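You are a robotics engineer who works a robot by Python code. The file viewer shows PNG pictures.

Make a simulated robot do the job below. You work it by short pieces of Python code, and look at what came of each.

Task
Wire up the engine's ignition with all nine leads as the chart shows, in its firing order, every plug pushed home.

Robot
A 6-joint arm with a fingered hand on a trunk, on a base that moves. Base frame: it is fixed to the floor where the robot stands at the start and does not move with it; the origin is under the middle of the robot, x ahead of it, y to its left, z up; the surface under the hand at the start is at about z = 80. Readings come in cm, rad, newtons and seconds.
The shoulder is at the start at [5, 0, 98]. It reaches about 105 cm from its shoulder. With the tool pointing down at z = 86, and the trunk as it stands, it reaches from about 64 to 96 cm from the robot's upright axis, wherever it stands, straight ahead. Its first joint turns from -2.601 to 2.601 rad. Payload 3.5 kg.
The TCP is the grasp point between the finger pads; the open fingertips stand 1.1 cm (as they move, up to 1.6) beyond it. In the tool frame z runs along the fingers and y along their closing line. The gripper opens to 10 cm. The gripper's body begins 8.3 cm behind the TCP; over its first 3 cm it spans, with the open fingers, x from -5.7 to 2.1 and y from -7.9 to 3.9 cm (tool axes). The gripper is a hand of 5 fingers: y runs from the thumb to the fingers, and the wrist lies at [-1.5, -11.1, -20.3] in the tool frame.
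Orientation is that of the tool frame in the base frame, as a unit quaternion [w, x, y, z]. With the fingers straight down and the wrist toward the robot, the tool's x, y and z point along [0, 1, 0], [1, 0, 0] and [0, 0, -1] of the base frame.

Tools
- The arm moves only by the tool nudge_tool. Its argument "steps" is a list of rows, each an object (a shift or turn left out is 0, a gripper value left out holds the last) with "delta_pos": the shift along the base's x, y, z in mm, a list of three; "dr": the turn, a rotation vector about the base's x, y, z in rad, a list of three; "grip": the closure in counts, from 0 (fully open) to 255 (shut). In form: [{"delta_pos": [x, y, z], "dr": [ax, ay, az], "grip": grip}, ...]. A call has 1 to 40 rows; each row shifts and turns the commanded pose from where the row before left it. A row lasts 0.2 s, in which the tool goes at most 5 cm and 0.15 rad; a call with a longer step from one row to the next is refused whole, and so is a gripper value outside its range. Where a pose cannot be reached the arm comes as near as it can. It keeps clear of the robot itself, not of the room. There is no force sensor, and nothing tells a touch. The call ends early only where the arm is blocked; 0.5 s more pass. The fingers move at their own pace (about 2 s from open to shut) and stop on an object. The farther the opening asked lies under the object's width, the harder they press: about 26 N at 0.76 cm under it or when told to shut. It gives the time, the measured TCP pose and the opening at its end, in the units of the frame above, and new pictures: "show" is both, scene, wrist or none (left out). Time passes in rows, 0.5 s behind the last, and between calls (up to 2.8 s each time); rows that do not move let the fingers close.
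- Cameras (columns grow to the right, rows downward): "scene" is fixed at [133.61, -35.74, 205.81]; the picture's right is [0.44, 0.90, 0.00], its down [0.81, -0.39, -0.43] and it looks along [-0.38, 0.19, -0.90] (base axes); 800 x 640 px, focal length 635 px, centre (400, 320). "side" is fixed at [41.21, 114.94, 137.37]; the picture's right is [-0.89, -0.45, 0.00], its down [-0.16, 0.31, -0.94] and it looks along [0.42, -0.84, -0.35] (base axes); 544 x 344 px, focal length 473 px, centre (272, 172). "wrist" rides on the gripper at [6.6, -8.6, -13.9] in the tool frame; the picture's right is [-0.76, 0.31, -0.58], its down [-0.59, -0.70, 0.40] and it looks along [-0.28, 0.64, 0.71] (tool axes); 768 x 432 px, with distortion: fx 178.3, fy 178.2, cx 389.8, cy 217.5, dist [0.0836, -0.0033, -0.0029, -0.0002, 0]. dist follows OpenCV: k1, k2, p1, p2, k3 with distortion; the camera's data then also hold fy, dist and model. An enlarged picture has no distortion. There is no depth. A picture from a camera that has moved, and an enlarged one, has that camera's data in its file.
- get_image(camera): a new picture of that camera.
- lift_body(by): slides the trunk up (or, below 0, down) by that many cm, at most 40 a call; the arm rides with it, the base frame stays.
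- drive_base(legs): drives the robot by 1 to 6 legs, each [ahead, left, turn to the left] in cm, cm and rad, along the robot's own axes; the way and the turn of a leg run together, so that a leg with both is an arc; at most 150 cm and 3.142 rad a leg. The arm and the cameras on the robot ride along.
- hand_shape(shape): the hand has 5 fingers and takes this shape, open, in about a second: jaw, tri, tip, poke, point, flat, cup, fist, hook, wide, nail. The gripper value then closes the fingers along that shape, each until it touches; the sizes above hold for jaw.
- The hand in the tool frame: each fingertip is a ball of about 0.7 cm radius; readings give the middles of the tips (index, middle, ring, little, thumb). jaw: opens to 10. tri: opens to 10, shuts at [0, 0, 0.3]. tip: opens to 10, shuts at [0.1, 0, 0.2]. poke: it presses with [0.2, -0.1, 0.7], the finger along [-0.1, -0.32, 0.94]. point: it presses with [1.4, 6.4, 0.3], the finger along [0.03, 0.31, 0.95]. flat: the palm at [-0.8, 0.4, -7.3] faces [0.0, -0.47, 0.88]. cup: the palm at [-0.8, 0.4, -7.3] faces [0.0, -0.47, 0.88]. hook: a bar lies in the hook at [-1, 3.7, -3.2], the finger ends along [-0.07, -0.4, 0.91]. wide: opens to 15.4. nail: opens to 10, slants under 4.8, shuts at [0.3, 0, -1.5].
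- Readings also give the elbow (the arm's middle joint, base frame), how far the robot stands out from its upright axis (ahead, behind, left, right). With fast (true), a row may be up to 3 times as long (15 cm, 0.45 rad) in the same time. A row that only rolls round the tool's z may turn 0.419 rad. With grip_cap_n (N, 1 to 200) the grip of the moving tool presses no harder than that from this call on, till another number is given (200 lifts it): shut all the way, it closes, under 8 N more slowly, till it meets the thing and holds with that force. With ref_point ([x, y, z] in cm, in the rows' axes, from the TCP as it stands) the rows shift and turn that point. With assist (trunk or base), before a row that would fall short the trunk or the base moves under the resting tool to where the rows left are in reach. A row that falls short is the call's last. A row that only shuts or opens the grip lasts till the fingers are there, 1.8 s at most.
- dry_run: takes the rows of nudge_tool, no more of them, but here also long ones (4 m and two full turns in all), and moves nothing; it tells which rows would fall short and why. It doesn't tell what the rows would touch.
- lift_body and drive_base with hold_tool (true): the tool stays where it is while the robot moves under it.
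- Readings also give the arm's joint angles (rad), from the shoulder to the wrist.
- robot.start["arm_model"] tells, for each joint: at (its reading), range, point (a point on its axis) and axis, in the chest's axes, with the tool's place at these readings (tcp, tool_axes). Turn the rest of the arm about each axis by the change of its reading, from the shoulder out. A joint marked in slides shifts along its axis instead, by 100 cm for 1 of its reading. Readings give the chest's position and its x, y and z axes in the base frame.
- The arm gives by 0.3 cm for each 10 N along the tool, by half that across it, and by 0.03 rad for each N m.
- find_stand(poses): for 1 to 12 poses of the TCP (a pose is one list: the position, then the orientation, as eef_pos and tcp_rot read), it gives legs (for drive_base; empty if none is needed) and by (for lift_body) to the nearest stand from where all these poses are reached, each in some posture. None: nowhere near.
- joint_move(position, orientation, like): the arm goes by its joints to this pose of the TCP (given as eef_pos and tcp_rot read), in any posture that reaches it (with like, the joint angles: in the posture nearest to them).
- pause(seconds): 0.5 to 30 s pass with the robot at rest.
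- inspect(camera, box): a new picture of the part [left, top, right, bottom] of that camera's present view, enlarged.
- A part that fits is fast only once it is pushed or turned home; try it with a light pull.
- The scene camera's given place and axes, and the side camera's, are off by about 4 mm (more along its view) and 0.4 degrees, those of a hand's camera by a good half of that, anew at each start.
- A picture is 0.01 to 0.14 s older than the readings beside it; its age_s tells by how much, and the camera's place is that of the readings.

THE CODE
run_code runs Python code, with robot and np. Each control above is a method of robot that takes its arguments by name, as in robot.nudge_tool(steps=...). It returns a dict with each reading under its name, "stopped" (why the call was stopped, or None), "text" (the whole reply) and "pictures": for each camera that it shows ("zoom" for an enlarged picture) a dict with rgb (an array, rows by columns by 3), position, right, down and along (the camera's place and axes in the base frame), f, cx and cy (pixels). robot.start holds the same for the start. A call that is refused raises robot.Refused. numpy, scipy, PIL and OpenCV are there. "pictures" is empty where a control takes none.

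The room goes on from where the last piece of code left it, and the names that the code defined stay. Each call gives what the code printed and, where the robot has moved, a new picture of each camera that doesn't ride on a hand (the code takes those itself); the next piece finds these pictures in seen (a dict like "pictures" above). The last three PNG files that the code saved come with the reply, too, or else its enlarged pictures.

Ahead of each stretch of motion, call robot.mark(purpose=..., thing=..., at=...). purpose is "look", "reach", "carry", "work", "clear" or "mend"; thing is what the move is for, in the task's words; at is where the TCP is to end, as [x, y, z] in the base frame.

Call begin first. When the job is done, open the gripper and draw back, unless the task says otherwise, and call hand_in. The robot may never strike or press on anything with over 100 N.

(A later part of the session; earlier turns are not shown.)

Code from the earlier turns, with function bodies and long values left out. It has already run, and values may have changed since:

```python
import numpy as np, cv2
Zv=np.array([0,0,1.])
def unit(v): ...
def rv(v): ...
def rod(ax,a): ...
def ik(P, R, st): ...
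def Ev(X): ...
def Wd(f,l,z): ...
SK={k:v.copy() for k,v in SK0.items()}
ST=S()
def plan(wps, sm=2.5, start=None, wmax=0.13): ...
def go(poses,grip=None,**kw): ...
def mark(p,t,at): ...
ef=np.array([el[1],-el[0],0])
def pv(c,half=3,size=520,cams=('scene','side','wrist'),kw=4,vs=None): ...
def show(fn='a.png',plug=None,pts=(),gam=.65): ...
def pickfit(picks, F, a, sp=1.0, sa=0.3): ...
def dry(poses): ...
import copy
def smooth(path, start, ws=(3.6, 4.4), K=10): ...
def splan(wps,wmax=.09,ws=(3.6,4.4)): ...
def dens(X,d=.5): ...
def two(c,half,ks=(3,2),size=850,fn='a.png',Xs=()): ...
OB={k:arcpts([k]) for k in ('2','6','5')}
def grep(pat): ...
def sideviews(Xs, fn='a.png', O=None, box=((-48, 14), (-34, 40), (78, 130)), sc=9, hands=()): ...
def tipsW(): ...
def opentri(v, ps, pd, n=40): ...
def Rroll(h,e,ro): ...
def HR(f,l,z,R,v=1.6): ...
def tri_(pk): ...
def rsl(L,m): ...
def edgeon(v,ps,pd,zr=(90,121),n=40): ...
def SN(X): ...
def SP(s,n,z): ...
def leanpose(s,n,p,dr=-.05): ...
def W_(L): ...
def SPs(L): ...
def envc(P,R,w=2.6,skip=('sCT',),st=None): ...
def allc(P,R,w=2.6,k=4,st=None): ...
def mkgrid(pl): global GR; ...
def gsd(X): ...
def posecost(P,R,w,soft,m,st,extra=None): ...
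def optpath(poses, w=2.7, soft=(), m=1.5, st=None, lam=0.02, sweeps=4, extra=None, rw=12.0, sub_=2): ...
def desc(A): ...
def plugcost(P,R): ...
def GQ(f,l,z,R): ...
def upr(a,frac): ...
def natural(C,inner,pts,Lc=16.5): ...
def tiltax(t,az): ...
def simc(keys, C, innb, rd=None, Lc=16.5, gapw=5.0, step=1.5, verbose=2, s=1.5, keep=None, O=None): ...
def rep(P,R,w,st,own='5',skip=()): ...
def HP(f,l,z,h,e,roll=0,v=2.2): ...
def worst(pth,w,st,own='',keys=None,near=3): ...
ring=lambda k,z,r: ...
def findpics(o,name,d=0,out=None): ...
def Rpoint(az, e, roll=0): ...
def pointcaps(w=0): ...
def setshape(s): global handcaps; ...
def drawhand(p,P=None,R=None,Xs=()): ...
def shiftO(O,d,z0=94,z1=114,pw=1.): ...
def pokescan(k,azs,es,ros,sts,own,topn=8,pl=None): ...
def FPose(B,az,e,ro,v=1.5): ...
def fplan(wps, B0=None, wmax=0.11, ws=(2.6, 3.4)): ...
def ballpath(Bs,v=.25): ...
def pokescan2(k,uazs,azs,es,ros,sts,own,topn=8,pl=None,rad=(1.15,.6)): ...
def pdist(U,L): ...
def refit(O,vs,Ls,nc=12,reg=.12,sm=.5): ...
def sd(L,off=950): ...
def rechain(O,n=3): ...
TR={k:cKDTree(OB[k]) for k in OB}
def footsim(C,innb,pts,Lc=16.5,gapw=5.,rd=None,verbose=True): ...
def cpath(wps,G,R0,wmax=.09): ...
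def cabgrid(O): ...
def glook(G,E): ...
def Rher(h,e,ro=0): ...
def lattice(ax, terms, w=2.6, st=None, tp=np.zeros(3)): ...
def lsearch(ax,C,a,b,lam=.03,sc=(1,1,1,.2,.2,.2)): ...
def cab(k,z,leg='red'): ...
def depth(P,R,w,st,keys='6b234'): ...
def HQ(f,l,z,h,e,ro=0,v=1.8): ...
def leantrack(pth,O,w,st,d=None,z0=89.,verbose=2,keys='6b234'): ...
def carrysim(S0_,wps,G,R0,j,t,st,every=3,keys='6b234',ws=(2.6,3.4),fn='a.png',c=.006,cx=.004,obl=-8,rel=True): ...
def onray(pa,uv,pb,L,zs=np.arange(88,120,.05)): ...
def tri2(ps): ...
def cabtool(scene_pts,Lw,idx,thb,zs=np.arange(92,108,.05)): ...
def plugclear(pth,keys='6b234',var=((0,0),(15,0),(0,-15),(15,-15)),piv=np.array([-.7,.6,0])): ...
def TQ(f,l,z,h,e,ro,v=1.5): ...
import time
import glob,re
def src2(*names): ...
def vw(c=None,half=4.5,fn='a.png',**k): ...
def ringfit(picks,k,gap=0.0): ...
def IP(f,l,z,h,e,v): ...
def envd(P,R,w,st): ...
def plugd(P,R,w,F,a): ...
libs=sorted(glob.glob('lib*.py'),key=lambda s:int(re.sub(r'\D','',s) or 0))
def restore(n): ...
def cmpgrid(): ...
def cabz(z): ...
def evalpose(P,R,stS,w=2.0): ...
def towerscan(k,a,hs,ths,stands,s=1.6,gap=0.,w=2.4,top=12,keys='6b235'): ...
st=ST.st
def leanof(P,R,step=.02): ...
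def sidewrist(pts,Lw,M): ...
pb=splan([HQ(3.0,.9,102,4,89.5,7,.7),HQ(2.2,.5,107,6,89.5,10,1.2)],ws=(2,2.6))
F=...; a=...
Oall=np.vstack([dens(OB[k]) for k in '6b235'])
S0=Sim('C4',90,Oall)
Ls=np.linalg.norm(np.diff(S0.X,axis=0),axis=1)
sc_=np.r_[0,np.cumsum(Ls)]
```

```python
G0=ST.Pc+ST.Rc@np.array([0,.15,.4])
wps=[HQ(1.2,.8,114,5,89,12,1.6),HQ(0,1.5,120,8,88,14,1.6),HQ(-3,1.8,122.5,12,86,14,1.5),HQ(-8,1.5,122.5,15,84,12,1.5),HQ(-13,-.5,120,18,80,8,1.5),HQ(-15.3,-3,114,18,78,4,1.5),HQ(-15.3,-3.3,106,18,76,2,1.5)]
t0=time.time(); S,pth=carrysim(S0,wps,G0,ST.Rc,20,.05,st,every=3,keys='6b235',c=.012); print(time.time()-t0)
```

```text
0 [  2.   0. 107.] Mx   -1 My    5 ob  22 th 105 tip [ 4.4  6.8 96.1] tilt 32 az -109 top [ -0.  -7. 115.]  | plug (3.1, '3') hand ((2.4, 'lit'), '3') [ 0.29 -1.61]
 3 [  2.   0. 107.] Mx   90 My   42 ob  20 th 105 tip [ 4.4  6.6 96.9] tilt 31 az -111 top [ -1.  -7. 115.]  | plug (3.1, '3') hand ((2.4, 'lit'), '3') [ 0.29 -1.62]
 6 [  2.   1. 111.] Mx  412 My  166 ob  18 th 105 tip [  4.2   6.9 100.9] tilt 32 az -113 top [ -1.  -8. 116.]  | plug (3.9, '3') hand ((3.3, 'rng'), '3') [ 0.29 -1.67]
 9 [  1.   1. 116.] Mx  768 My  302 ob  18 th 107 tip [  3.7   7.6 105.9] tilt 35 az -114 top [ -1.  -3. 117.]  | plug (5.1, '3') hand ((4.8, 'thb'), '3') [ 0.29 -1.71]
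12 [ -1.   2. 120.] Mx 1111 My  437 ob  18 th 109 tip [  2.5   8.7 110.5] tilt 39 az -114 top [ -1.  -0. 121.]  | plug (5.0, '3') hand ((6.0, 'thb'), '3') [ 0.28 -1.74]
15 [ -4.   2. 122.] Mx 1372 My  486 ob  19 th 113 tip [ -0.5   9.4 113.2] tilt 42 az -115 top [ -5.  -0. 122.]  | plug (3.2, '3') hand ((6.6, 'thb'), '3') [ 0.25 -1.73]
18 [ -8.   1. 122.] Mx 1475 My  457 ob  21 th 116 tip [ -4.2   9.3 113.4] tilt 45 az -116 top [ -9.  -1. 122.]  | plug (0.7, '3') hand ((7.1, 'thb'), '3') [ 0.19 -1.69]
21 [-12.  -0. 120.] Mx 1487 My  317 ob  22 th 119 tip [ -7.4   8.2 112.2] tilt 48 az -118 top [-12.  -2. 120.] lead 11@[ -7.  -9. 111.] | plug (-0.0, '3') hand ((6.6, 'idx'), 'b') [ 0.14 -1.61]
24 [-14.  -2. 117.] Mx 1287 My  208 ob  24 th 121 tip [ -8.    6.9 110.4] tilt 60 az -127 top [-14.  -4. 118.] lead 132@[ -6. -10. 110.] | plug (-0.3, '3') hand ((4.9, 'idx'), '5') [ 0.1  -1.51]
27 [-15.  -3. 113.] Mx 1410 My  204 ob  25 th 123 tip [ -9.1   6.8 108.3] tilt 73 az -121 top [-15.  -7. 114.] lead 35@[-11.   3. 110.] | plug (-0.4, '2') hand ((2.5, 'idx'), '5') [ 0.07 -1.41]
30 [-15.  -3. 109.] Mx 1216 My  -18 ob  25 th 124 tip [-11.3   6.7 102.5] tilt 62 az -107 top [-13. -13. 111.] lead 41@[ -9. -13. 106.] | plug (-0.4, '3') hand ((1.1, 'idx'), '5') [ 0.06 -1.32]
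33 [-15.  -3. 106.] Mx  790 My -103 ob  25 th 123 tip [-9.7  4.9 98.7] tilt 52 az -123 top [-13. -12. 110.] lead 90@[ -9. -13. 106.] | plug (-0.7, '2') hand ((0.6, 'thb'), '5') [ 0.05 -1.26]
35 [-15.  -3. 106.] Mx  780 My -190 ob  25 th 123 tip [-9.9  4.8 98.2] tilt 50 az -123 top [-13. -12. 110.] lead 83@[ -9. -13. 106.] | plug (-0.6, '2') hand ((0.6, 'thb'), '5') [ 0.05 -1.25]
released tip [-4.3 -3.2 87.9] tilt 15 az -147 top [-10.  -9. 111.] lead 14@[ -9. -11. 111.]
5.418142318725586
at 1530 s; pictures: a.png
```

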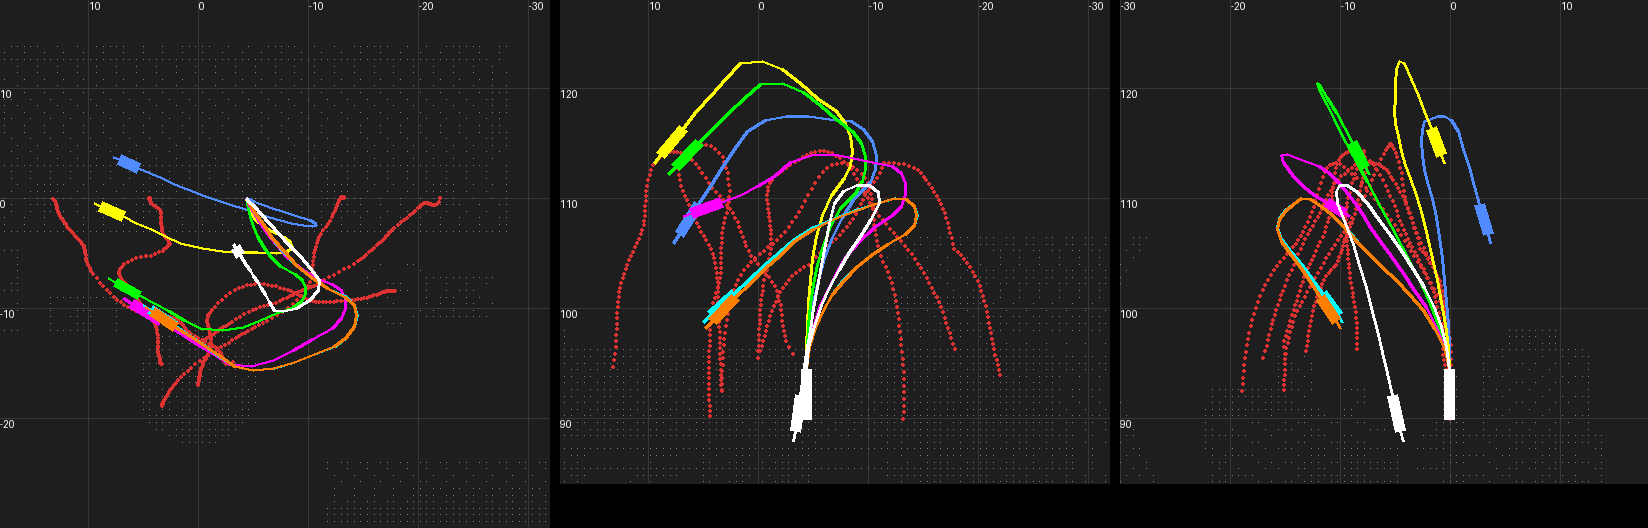

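```python
def carry4(S0_,wps,j,t,dirt,start=None,every=3,c=.012,ws=(2.6,3.4),keys='6b235',peg=None,Rl=None,fn='a.png',tpv=np.array([0,.15,.4])):
    S=copy.deepcopy(S0_); stt=start or (ST.Pc,ST.Rc); pth=[stt]+smooth(plan(wps,sm=0,wmax=.09,start=stt),stt,ws); R0=stt[1]; G=stt[0]+R0@tpv
    if Rl is None:
        G0=S.X[j]*(1-t)+S.X[j+1]*t; Rl0=S.Rs[j]; ax=np.cross(Rl0[:,0],R0@dirt); Rw=rv(unit(ax)*np.arcsin(np.linalg.norm(ax)))@Rl0; Rl=R0.T@Rw
        for u in np.linspace(0,1,8): S.step(G0+(G-G0)*u,j,Rw,2e4*np.eye(3),t=t)
    keep=[]
    for i,(P,R) in enumerate(pth):
        S.step(P+R@tpv,j,R@Rl,2e4*np.eye(3),t=t); Mt=R.T@S.Mp; a=Rl[:,0]
        Rl=rod(np.array([0,1.,0]),np.radians(np.clip(c*Mt[1]*.2,-4,4)))@Rl
        if i%every==0 or i==len(pth)-1:
            Pl=dens(S.X[j+1:]); pc=min((round(float(TR[k].query(Pl)[0].min()-1.0),1),k) for k in keys)
            print('%2d'%i,Ev(P)[0].round(0),'M',Mt.round(-1),'F',(R.T@S.Fp).round(),'hinge %3.0f'%np.degrees(np.arctan2(-a[0],a[2])),*S.info(),'| plug',pc,'hand',min((v_[:2],k) for k,v_ in worst([(P,R)],.7,st,keys=keys).items()),ik(P,R,st)[0][[3,5]].round(2)); keep.append(S.X.copy())
    ST.Rl=Rl
    if peg is not None:
        S2=copy.deepcopy(S); T0=S2.X[-1].copy()
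        for u in np.linspace(0,1,6): S2.step(tip=T0+(peg-T0)*u,it=20)
        S2.step(tip=peg,it=40); print('pegged',*S2.info()); keep.append(S2.X.copy())
    sideviews(keep[0:-2:2][-5:]+keep[-2:],fn=fn,O=np.vstack([OB[k] for k in keys]),box=((-30,18),(-32,18),(84,128)),sc=11)
    return S,pth
dirt=unit([-.2,.12,.97])
wps=[HQ(1.2,.3,114,8,89,14,1.6),HQ(0,.3,120,18,89,20,1.6),HQ(-3,.5,122,30,88,20,1.5),HQ(-8,.5,122,42,85,20,1.5),HQ(-13,-1.5,119,52,82,16,1.5),HQ(-15.3,-3.3,113,55,78,12,1.5),HQ(-15.6,-3.3,105.5,55,76,10,1.5)]
S,pth=carry4(S0,wps,20,.05,dirt,peg=SK['T4']-Zv*.2)
```

```text
0 [  2.   1. 107.] M [380. 100.  80.] F [  18.   -9. -100.] hinge  12 tip [-0.1  1.  94.3] tilt 11 az -14 top [  4.  -6. 116.]  | plug (2.5, '3') hand ((2.4, 'lit'), '3') [ 0.29 -1.61]
 3 [  2.   0. 108.] M [460. 100.  80.] F [  17.   -9. -109.] hinge  11 tip [-0.   1.1 95.2] tilt 10 az -19 top [  3.  -7. 116.]  | plug (2.3, '3') hand ((2.5, 'lit'), '3') [ 0.29 -1.62]
 6 [  2.   0. 112.] M [810.  60. 130.] F [  19.  -10. -143.] hinge  10 tip [-0.6  1.7 99.2] tilt 11 az -34 top [  3.  -8. 116.]  | plug (1.3, '3') hand ((3.7, 'rng'), '3') [ 0.29 -1.66]
 9 [  1.   0. 116.] M [1200.  -30.  180.] F [  22.  -26. -183.] hinge  10 tip [ -1.7   2.4 104. ] tilt 15 az -42 top [  2.  -3. 118.]  | plug (0.0, '3') hand ((5.0, 'thb'), '3') [ 0.29 -1.7 ]
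12 [ -1.   0. 120.] M [1460.  -80.  230.] F [  16.  -71. -244.] hinge  10 tip [ -3.2   2.3 107.8] tilt 11 az -46 top [ -0.  -1. 121.] lead 11@[ -3.   2. 110.] | plug (-0.2, '3') hand ((6.3, 'thb'), '3') [ 0.28 -1.71]
15 [ -5.   0. 122.] M [1700. -340.  330.] F [  18. -100. -268.] hinge  12 tip [ -8.5   2.3 109.6] tilt 19 az -26 top [ -3.  -1. 122.]  | plug (1.6, '2') hand ((6.7, 'thb'), '3') [ 0.24 -1.68]
18 [ -9.  -0. 121.] M [1600. -450.  390.] F [  10. -124. -267.] hinge  15 tip [-12.7   1.  108.9] tilt 18 az -14 top [ -7.  -1. 122.]  | plug (1.1, 'b') hand ((6.7, 'idx'), 'b') [ 0.19 -1.62]
21 [-12.  -1. 119.] M [1370. -510.  410.] F [   2. -117. -231.] hinge  18 tip [-15.8  -1.4 106.6] tilt 16 az 2 top [ -9.  -2. 120.]  | plug (1.0, '5') hand ((5.2, 'idx'), 'b') [ 0.14 -1.53]
24 [-14.  -3. 115.] M [1050. -470.  370.] F [  -2.  -91. -167.] hinge  22 tip [-17.3  -3.4 102.9] tilt 15 az 17 top [ -5.  -4. 117.]  | plug (2.0, '5') hand ((3.3, 'idx'), '5') [ 0.1  -1.42]
27 [-15.  -3. 111.] M [ 740. -360.  310.] F [  -6.  -72. -122.] hinge  25 tip [-17.9  -4.7  98.7] tilt 14 az 29 top [ -5.  -4. 116.]  | plug (1.9, '5') hand ((1.0, 'mid'), '5') [ 0.07 -1.3 ]
30 [-16.  -3. 107.] M [ 480. -230.  220.] F [-10. -58. -85.] hinge  27 tip [-17.8  -5.   94.6] tilt 14 az 37 top [ -8.  -4. 115.]  | plug (2.0, '2') hand ((0.2, 'idx'), '5') [ 0.06 -1.19]
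33 [-16.  -3. 106.] M [ 380. -180.  190.] F [-13. -54. -69.] hinge  29 tip [-17.9  -5.3  93.1] tilt 14 az 40 top [ -8.  -4. 114.] lead 3@[ -7.  -4. 114.] | plug (1.8, '2') hand ((-0.1, 'plm'), '5') [ 0.05 -1.15]
34 [-16.  -3. 106.] M [ 380. -170.  200.] F [-13. -54. -68.] hinge  29 tip [-17.9  -5.3  93.1] tilt 15 az 41 top [ -8.  -4. 114.] lead 3@[ -7.  -4. 114.] | plug (1.8, '2') hand ((-0.1, 'plm'), '5') [ 0.05 -1.15]
pegged tip [-18.9  -3.3  92.3] tilt 31 az 3 top [ -7.  -4. 114.] env 64@[-19.  -3.  92.] lead 137@[ -7.  -4. 114.]
at 1530 s; pictures: a.png
```

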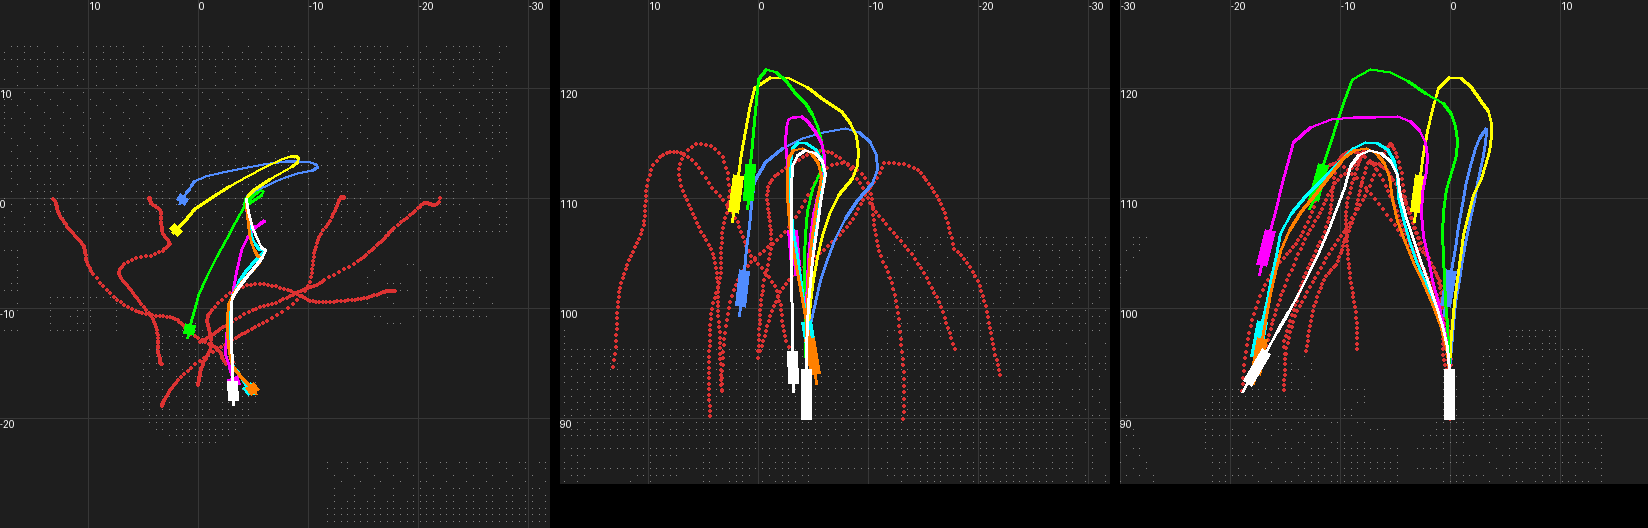

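```python
for hend in (30,45):
    wps=[HQ(1.2,-.8,114,7,89,14,1.6),HQ(0,-1.3,119.5,12,89,18,1.6),HQ(-3,-1,121.5,20,89,20,1.5),HQ(-8,-.2,121.7,hend*.85,87,18,1.5),HQ(-13.5,-1.8,118.5,hend,82,12,1.5),HQ(-16,-3.3,113,hend,74,6,1.5),HQ(-16.3,-3.3,106,hend,66,3,1.5)]
    S,pth=carry4(S0,wps,20,.05,dirt,peg=SK['T4']-Zv*.2,fn='a%d.png'%hend); print()
```

```text
0 [  2.   1. 107.] M [380. 100.  80.] F [  18.   -9. -100.] hinge  12 tip [-0.1  1.  94.3] tilt 11 az -14 top [  4.  -6. 116.]  | plug (2.5, '3') hand ((2.4, 'lit'), '3') [ 0.29 -1.61]
 3 [  2.   0. 108.] M [460. 100.  80.] F [  17.   -8. -110.] hinge  11 tip [-0.   1.  95.2] tilt 10 az -19 top [  3.  -7. 116.]  | plug (2.4, '3') hand ((2.6, 'lit'), '3') [ 0.29 -1.62]
 6 [  2.  -0. 112.] M [800.  50. 120.] F [  19.   -4. -144.] hinge  10 tip [-0.5  1.  99. ] tilt 11 az -34 top [  3.  -9. 116.]  | plug (2.0, '3') hand ((4.0, 'rng'), '3') [ 0.29 -1.66]
 9 [  1.  -1. 116.] M [1190. -100.  180.] F [  22.  -13. -184.] hinge  10 tip [ -1.6   1.1 103.7] tilt 14 az -42 top [  2.  -4. 118.]  | plug (1.4, '3') hand ((5.5, 'thb'), '3') [ 0.29 -1.7 ]
12 [ -1.  -1. 120.] M [1470. -400.  260.] F [  22.  -42. -231.] hinge  12 tip [ -4.2   1.3 107.6] tilt 18 az -38 top [ -0.  -3. 121.]  | plug (0.8, '3') hand ((6.6, 'thb'), '3') [ 0.28 -1.73]
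15 [ -5.  -1. 121.] M [1470. -720.  360.] F [  10.  -79. -255.] hinge  15 tip [ -8.9   1.1 109.4] tilt 20 az -24 top [ -3.  -2. 122.]  | plug (1.7, '2') hand ((6.8, 'thb'), '3') [ 0.25 -1.73]
18 [ -9.  -1. 121.] M [1260. -900.  440.] F [  -3.  -98. -272.] hinge  21 tip [-13.5  -0.  108.9] tilt 22 az -7 top [ -7.  -1. 121.]  | plug (0.9, 'b') hand ((6.1, 'idx'), 'b') [ 0.2  -1.67]
21 [-12.  -2. 119.] M [ 970. -950.  430.] F [ -13.  -84. -221.] hinge  28 tip [-17.1  -2.3 107. ] tilt 22 az 9 top [ -8.  -2. 120.]  | plug (2.4, '5') hand ((5.2, 'idx'), 'b') [ 0.14 -1.57]
24 [-15.  -3. 116.] M [ 690. -840.  370.] F [ -14.  -62. -176.] hinge  34 tip [-19.2  -4.4 103.7] tilt 22 az 22 top [ -9.  -3. 117.]  | plug (3.4, '5') hand ((3.7, 'idx'), '5') [ 0.08 -1.41]
27 [-16.  -3. 112.] M [ 470. -650.  280.] F [ -12.  -43. -136.] hinge  40 tip [-19.9  -5.7  99.7] tilt 22 az 31 top [ -6.  -3. 116.]  | plug (2.9, '5') hand ((2.3, 'idx'), '5') [ 0.04 -1.23]
30 [-16.  -3. 108.] M [ 320. -440.  200.] F [ -11.  -33. -101.] hinge  44 tip [-19.7  -6.   95.6] tilt 21 az 37 top [ -6.  -3. 115.]  | plug (2.6, '5') hand ((1.7, 'idx'), '5') [ 0.01 -1.06]
33 [-16.  -3. 106.] M [ 270. -330.  170.] F [-12. -30. -86.] hinge  47 tip [-19.8  -6.3  94.1] tilt 22 az 38 top [ -7.  -3. 114.] lead 3@[-10.  -2. 113.] | plug (2.8, 'b') hand ((1.7, 'thb'), '5') [ 0. -1.]
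34 [-16.  -3. 106.] M [ 270. -320.  180.] F [-12. -30. -85.] hinge  48 tip [-19.9  -6.3  94.2] tilt 23 az 38 top [ -7.  -3. 114.] lead 4@[-10.  -2. 113.] | plug (2.8, 'b') hand ((1.7, 'thb'), '5') [ 0. -1.]
pegged tip [-18.9  -3.3  92.3] tilt 34 az 4 top [ -6.  -3. 114.] env 68@[-19.  -3.  92.] lead 43@[-12.  -2. 103.]

 0 [  2.   1. 107.] M [380. 100.  80.] F [  18.   -9. -100.] hinge  12 tip [-0.1  1.  94.3] tilt 11 az -14 top [  4.  -6. 116.]  | plug (2.5, '3') hand ((2.4, 'lit'), '3') [ 0.29 -1.61]
 3 [  2.   0. 108.] M [460. 100.  80.] F [  17.   -8. -110.] hinge  11 tip [-0.   1.  95.2] tilt 10 az -19 top [  3.  -7. 116.]  | plug (2.4, '3') hand ((2.6, 'lit'), '3') [ 0.29 -1.62]
 6 [  2.  -0. 112.] M [800.  50. 120.] F [  19.   -4. -144.] hinge  10 tip [-0.5  1.  99.1] tilt 11 az -34 top [  3.  -9. 116.]  | plug (2.0, '3') hand ((4.0, 'rng'), '3') [ 0.29 -1.66]
 9 [  1.  -1. 116.] M [1190. -110.  180.] F [  22.  -13. -185.] hinge  10 tip [ -1.6   1.1 103.7] tilt 14 az -42 top [  2.  -4. 118.]  | plug (1.4, '3') hand ((5.5, 'thb'), '3') [ 0.29 -1.7 ]
12 [ -1.  -1. 120.] M [1470. -400.  260.] F [  22.  -42. -231.] hinge  12 tip [ -4.3   1.3 107.7] tilt 18 az -37 top [ -0.  -3. 121.]  | plug (0.8, '3') hand ((6.6, 'thb'), '3') [ 0.28 -1.73]
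15 [ -5.  -1. 121.] M [1500. -660.  370.] F [  12.  -81. -254.] hinge  15 tip [ -9.    0.8 109.4] tilt 20 az -20 top [ -3.  -2. 122.]  | plug (1.6, 'b') hand ((6.8, 'thb'), '3') [ 0.25 -1.7 ]
18 [ -9.  -1. 121.] M [1390. -740.  470.] F [   6. -103. -248.] hinge  20 tip [-13.3  -0.7 108.9] tilt 21 az 2 top [ -7.  -1. 121.]  | plug (0.5, 'b') hand ((6.2, 'idx'), 'b') [ 0.19 -1.62]
21 [-12.  -2. 119.] M [1160. -770.  500.] F [   0.  -99. -220.] hinge  25 tip [-16.5  -3.  106.9] tilt 20 az 19 top [ -8.  -2. 120.]  | plug (2.0, '5') hand ((5.2, 'idx'), 'b') [ 0.13 -1.51]
24 [-15.  -3. 116.] M [ 890. -710.  460.] F [  -0.  -79. -178.] hinge  31 tip [-18.2  -4.9 103.5] tilt 19 az 33 top [ -9.  -2. 117.]  | plug (2.9, '5') hand ((3.7, 'idx'), '5') [ 0.08 -1.35]
27 [-16.  -3. 112.] M [ 640. -560.  390.] F [   0.  -61. -138.] hinge  36 tip [-18.6  -6.   99.4] tilt 18 az 44 top [ -6.  -3. 116.]  | plug (2.7, '5') hand ((2.2, 'idx'), '5') [ 0.03 -1.17]
30 [-16.  -3. 108.] M [ 450. -380.  300.] F [  -1.  -49. -103.] hinge  39 tip [-18.3  -6.1  95.3] tilt 17 az 51 top [ -8.  -3. 115.]  | plug (2.4, '5') hand ((1.4, 'idx'), '5') [ 0.01 -1.  ]
33 [-16.  -3. 106.] M [ 370. -320.  270.] F [ -3. -45. -90.] hinge  42 tip [-18.3  -6.3  93.8] tilt 17 az 54 top [ -8.  -3. 114.]  | plug (2.6, 'b') hand ((1.6, 'idx'), '5') [ 0.   -0.94]
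34 [-16.  -3. 106.] M [ 360. -310.  270.] F [ -3. -45. -89.] hinge  43 tip [-18.4  -6.4  93.8] tilt 18 az 53 top [ -8.  -3. 114.]  | plug (2.7, 'b') hand ((1.6, 'idx'), '5') [ 0.   -0.94]
pegged tip [-18.9  -3.3  92.3] tilt 35 az 4 top [ -6.  -3. 114.] env 68@[-19.  -3.  92.] lead 57@[-12.  -2. 103.]
at 1530 s; pictures: a30.png, a45.png
```

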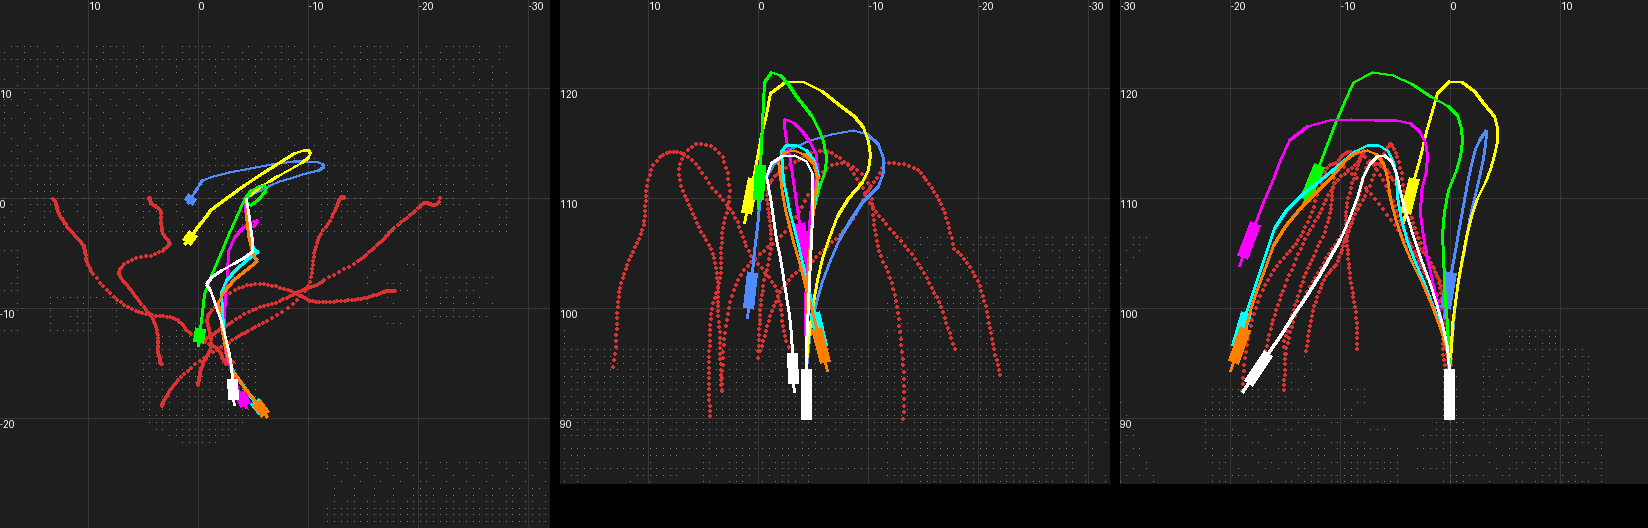

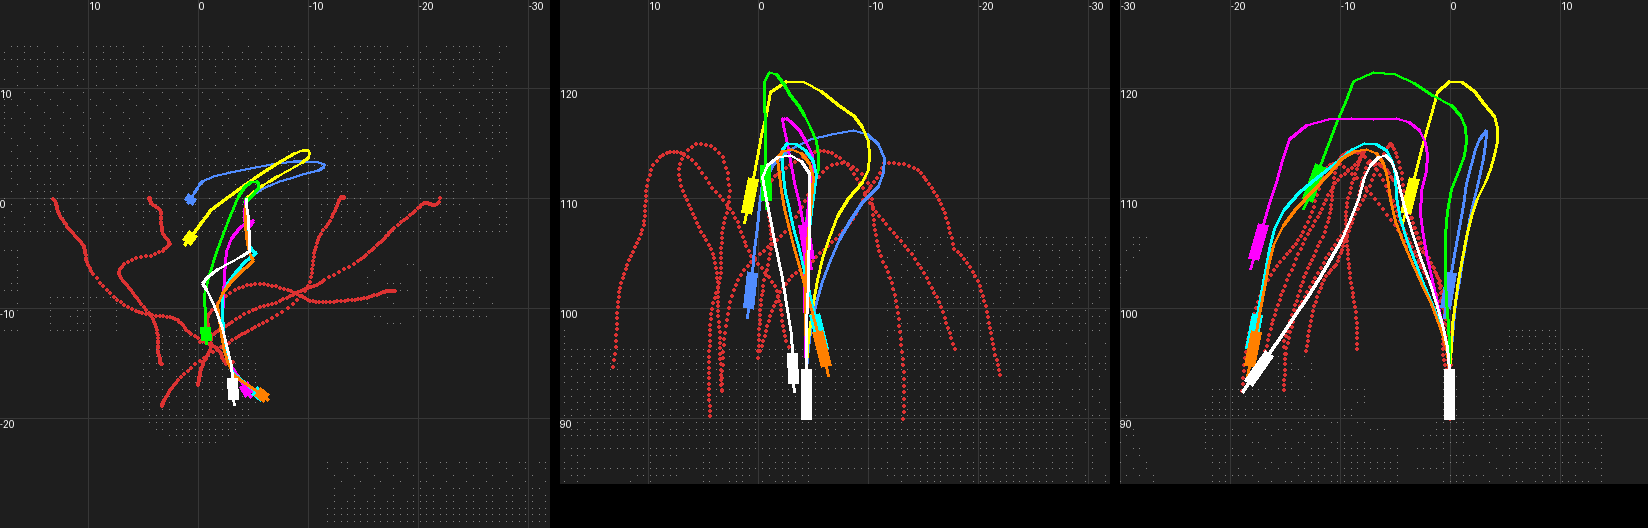

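```python
pb=splan([HQ(1.2,-.8,114,7,89,14,1.6),HQ(0,-1.3,119.5,12,89,18,1.4),HQ(-1.5,-1.1,121,16,89,19,1.2)],ws=(2.6,3.4))
assert dry(pb)
go(pb)
v=two(Wd(-4,-1,110),16,ks=(2,1),size=900,fn='b.png',Xs=[OB[k] for k in '5b623'])
pv(ST.Pc-Zv*5-ef*1.5,8,620); show('a.png',plug=(ST.Pc+ST.Rc@ST.Ft,ST.Rc@ST.at,'red'))
```

```text
t 1533.4 P [ 96.79 -26.28 121.02] E [ -1.804  -1.296 121.02 ] err [-0.342 -0.12   0.02 ] rerr [-0.    -0.002 -0.002] w 0.0 stopped None
   q [ 0.276  1.874  0.     0.281 -0.293 -1.742  1.162] stand [-82.161   5.989 121.11 ] -0.03 idx [0.16 1.16 0.32] thb [ 0.05 -0.7   0.34]
Traceback (most recent call last):
  File "code753", line 4, in <module>
    v=two(Wd(-4,-1,110),16,ks=(2,1),size=900,fn='b.png',Xs=[OB[k] for k in '5b623'])
TypeError: 'Sim' object is not subscriptable
at 1533 s; pictures: scene, side
```

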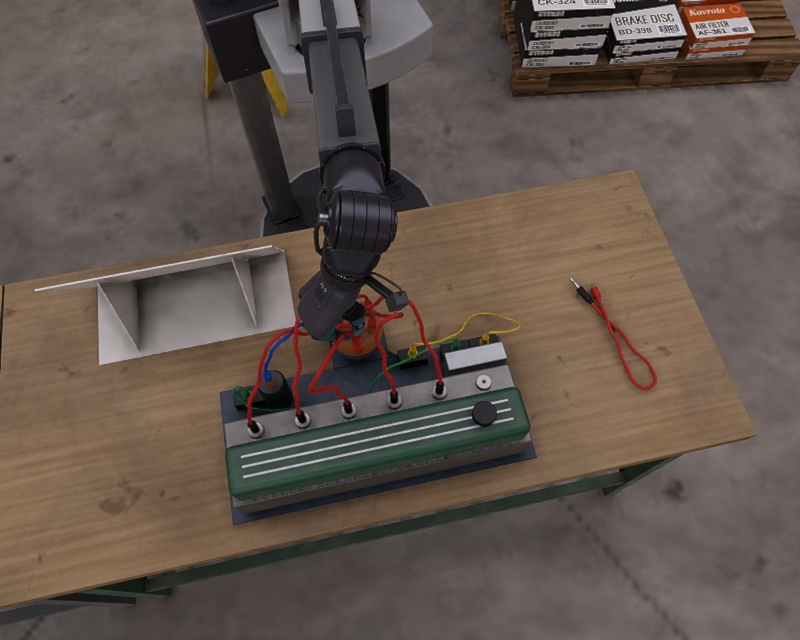

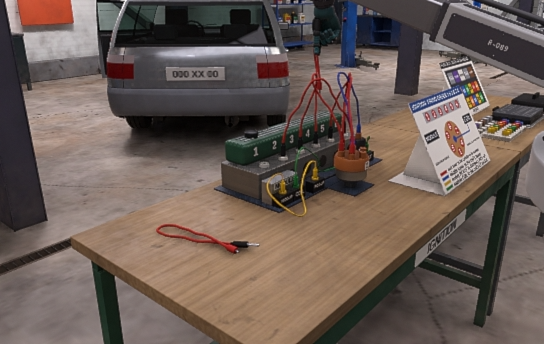

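```python
SIM0=S0
for f in libs:
    for ln in open(f):
        if re.search(r'\bS0\b',ln): print(f,ln[:220].rstrip())
```

```text
lib3.py     else: uv=proj(S0[cam],X)[0]; H,W=S0[cam]['rgb'].shape[:2]
lib3.py         X,s,im=f; ims.append(im); ref=p['w'] if cam=='wrist' else S0[cam]
lib10.py     H,W=S0[cam]['rgb'].shape[:2]; w,h=W//k,H//k; u0,v0,u1,v1=box; out=np.zeros(((v1-v0)*k,(u1-u0)*k,3),np.uint8); b=S0[cam]
lib24.py     uv=proj(S0[cam],X)[0]; H,W=S0[cam]['rgb'].shape[:2]; w,h=int(np.ceil(W/6)),int(np.ceil(H/6)); u0=int(np.clip(uv[0]-w/2,0,W-w)); v0=int(np.clip(uv[1]-h/2,0,H-h))
at 1533 s; pictures: none, as the robot has not moved
```

```python
S0={k:dict(p,cam=k) for k,p in robot.start['pictures'].items()}
v=two(Wd(-4,-1,110),16,ks=(2,1),size=900,fn='b.png',Xs=[OB[k] for k in '5b623'])
pv(ST.Pc-Zv*5-ef*1.5,8,620); show('a.png',plug=(ST.Pc+ST.Rc@ST.Ft,ST.Rc@ST.at,'red'))
```

```text
at 1533 s; pictures: b.png, a.png
```

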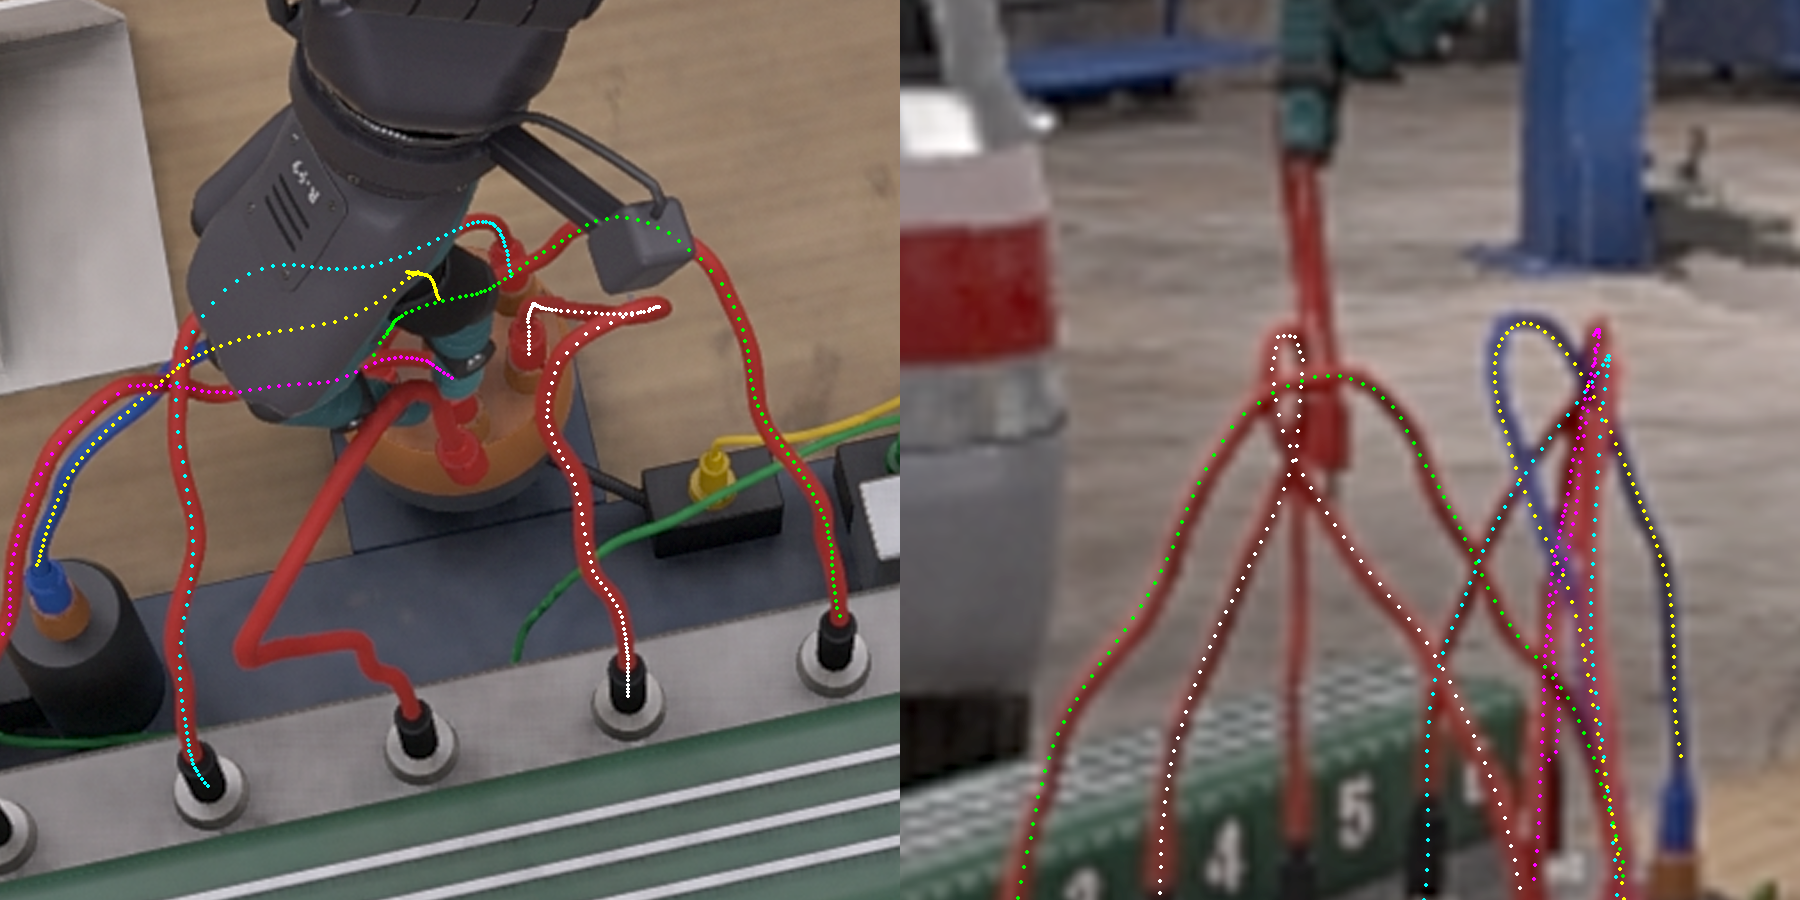

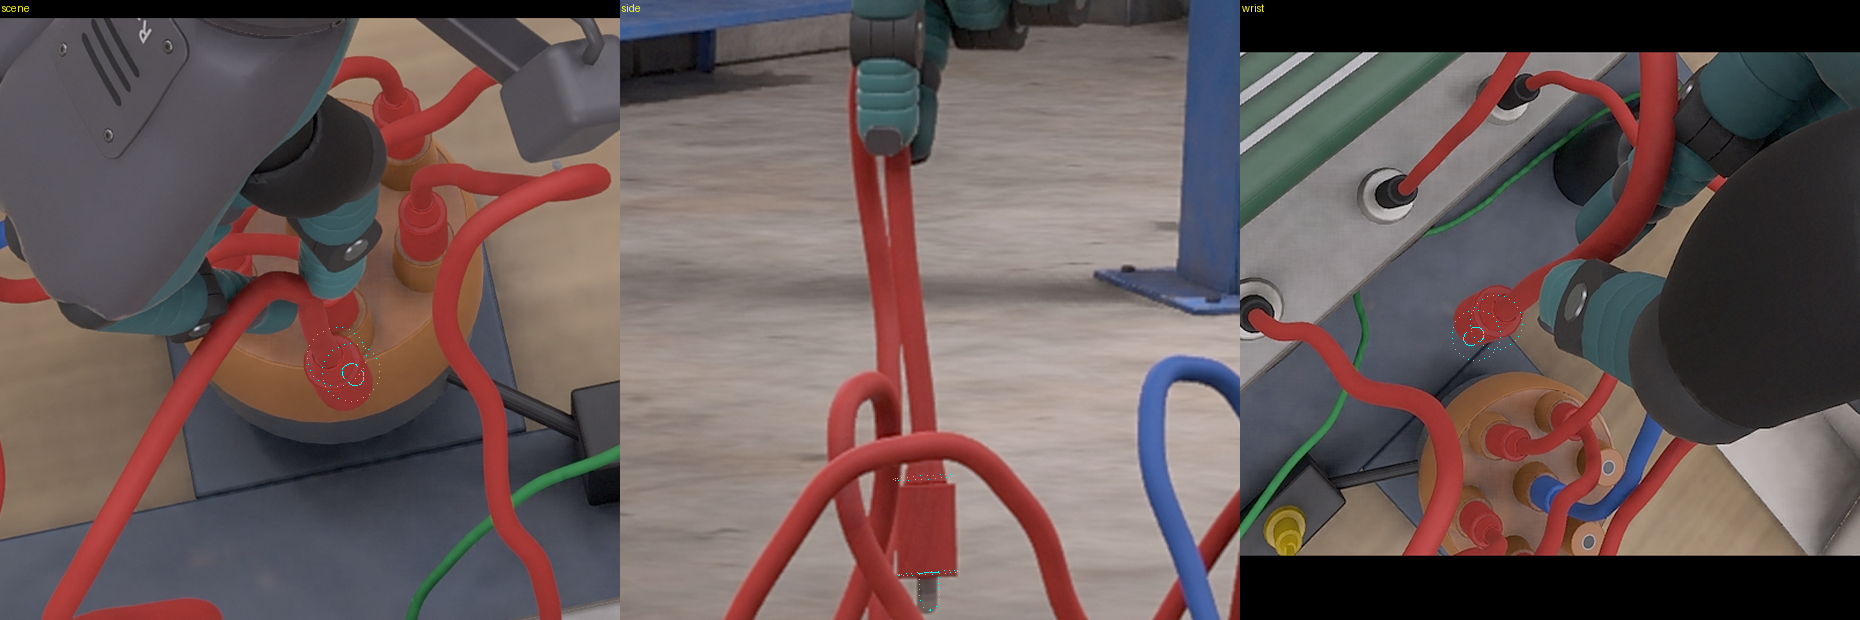

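```python
F,a=pickfit([(-2.35,333,365),(0,345,381),(-2.35,927,484),(0,929,574),(.7,929,604),(-2.35,1500,308),(0,1478,320)],ST.Pc+ST.Rc@ST.Ft,ST.Rc@ST.at)
ST.Ft=ST.Rc.T@(F-ST.Pc); ST.at=ST.Rc.T@a; print(Ev(F+.95*a).round(2),ST.Ft.round(2),ST.at.round(2))
wps=[TQ(-7.5,1.7,109.4,22,89,19,1.4),TQ(-11.5,1.9,109.4,26,88,16,1.4),TQ(-15,1,108.2,30,86,13,1.4),TQ(-17,-1.5,106,32,84,11,1.4)]
pb=splan(wps,ws=(2.2,2.8)); print(len(pb),[Ev(w_[0])[0].round(1) for w_ in wps])
plugclear(pb,keys='6b235',var=((0,0),(4,0),(-4,0),(0,-10)),piv=np.array([0,.15,.4]))
print(worst(pb,.7,st,keys='6b235'),ik(*pb[-1],st)[0].round(2), max(np.linalg.norm(P-SK['C4']) for P,R in pb))
```

```text
resid [0.14, 0.1, 0.04, 0.04, 0.05, 0.13, 0.09]
[[ -3.78  -0.43 108.35]] [-2.09  2.77 11.41] [-0.14  0.15  0.98]
18 [array([ -5.2,   1.3, 122. ]), array([ -9.6,   2.1, 122.1]), array([-13.8,   1.7, 121. ]), array([-16.5,  -0.6, 118.8])]
  ob 0 hinge 0 (0.3, '2', 8) env 10.2 end tip [-17.   -1.5 106. ]
  ob 4 hinge 0 (-0.1, '2', 7) env 10.1 end tip [-17.5  -0.8 106. ]
  ob -4 hinge 0 (0.7, 'b', 9) env 10.2 end tip [-16.5  -2.2 106.1]
  ob 0 hinge -10 (0.5, 'b', 6) env 10.8 end tip [-18.7  -2.7 106.3]
{'6': (11.5, 'mid', 0), 'b': (7.7, 'idx', 17), '2': (7.7, 'thb', 9), '3': (6.5, 'thb', 4), '5': (7.7, 'idx', 17)} [ 0.27  1.92  0.    0.09 -0.31 -1.57  0.93] 34.34756243715731
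at 1533 s; pictures: none, as the robot has not moved
```

```python
wps=[TQ(-7.5,1.4,109.8,22,89,19,1.4),TQ(-11.5,1.7,109.8,26,88,16,1.4),TQ(-15,.9,108.4,30,86,13,1.4),TQ(-17,-1.5,106,32,84,11,1.4)]
pb=splan(wps,ws=(2.2,2.8)); assert dry(pb)
go(pb)
v=two(Wd(-9,-1,108),18,ks=(2,1),size=900,fn='b.png',Xs=[OB[k] for k in '5b623'])
pv(ST.Pc-Zv*6-ef*.5,8,620); show('a.png',plug=(ST.Pc+ST.Rc@ST.Ft,ST.Rc@ST.at,'red'))
```

```text
t 1537.1 P [ 82.39 -22.23 118.95] E [-16.752  -0.729 118.95 ] err [-0.301 -0.056  0.122] rerr [-0.005 -0.003  0.001] w 0.0 stopped None
   q [ 0.272  1.92   0.     0.093 -0.318 -1.569  0.934] stand [-82.203   5.989 121.11 ] -0.03 idx [0.11 1.14 0.36] thb [ 0.05 -0.7   0.34]
at 1537 s; pictures: scene, side, b.png, a.png
```

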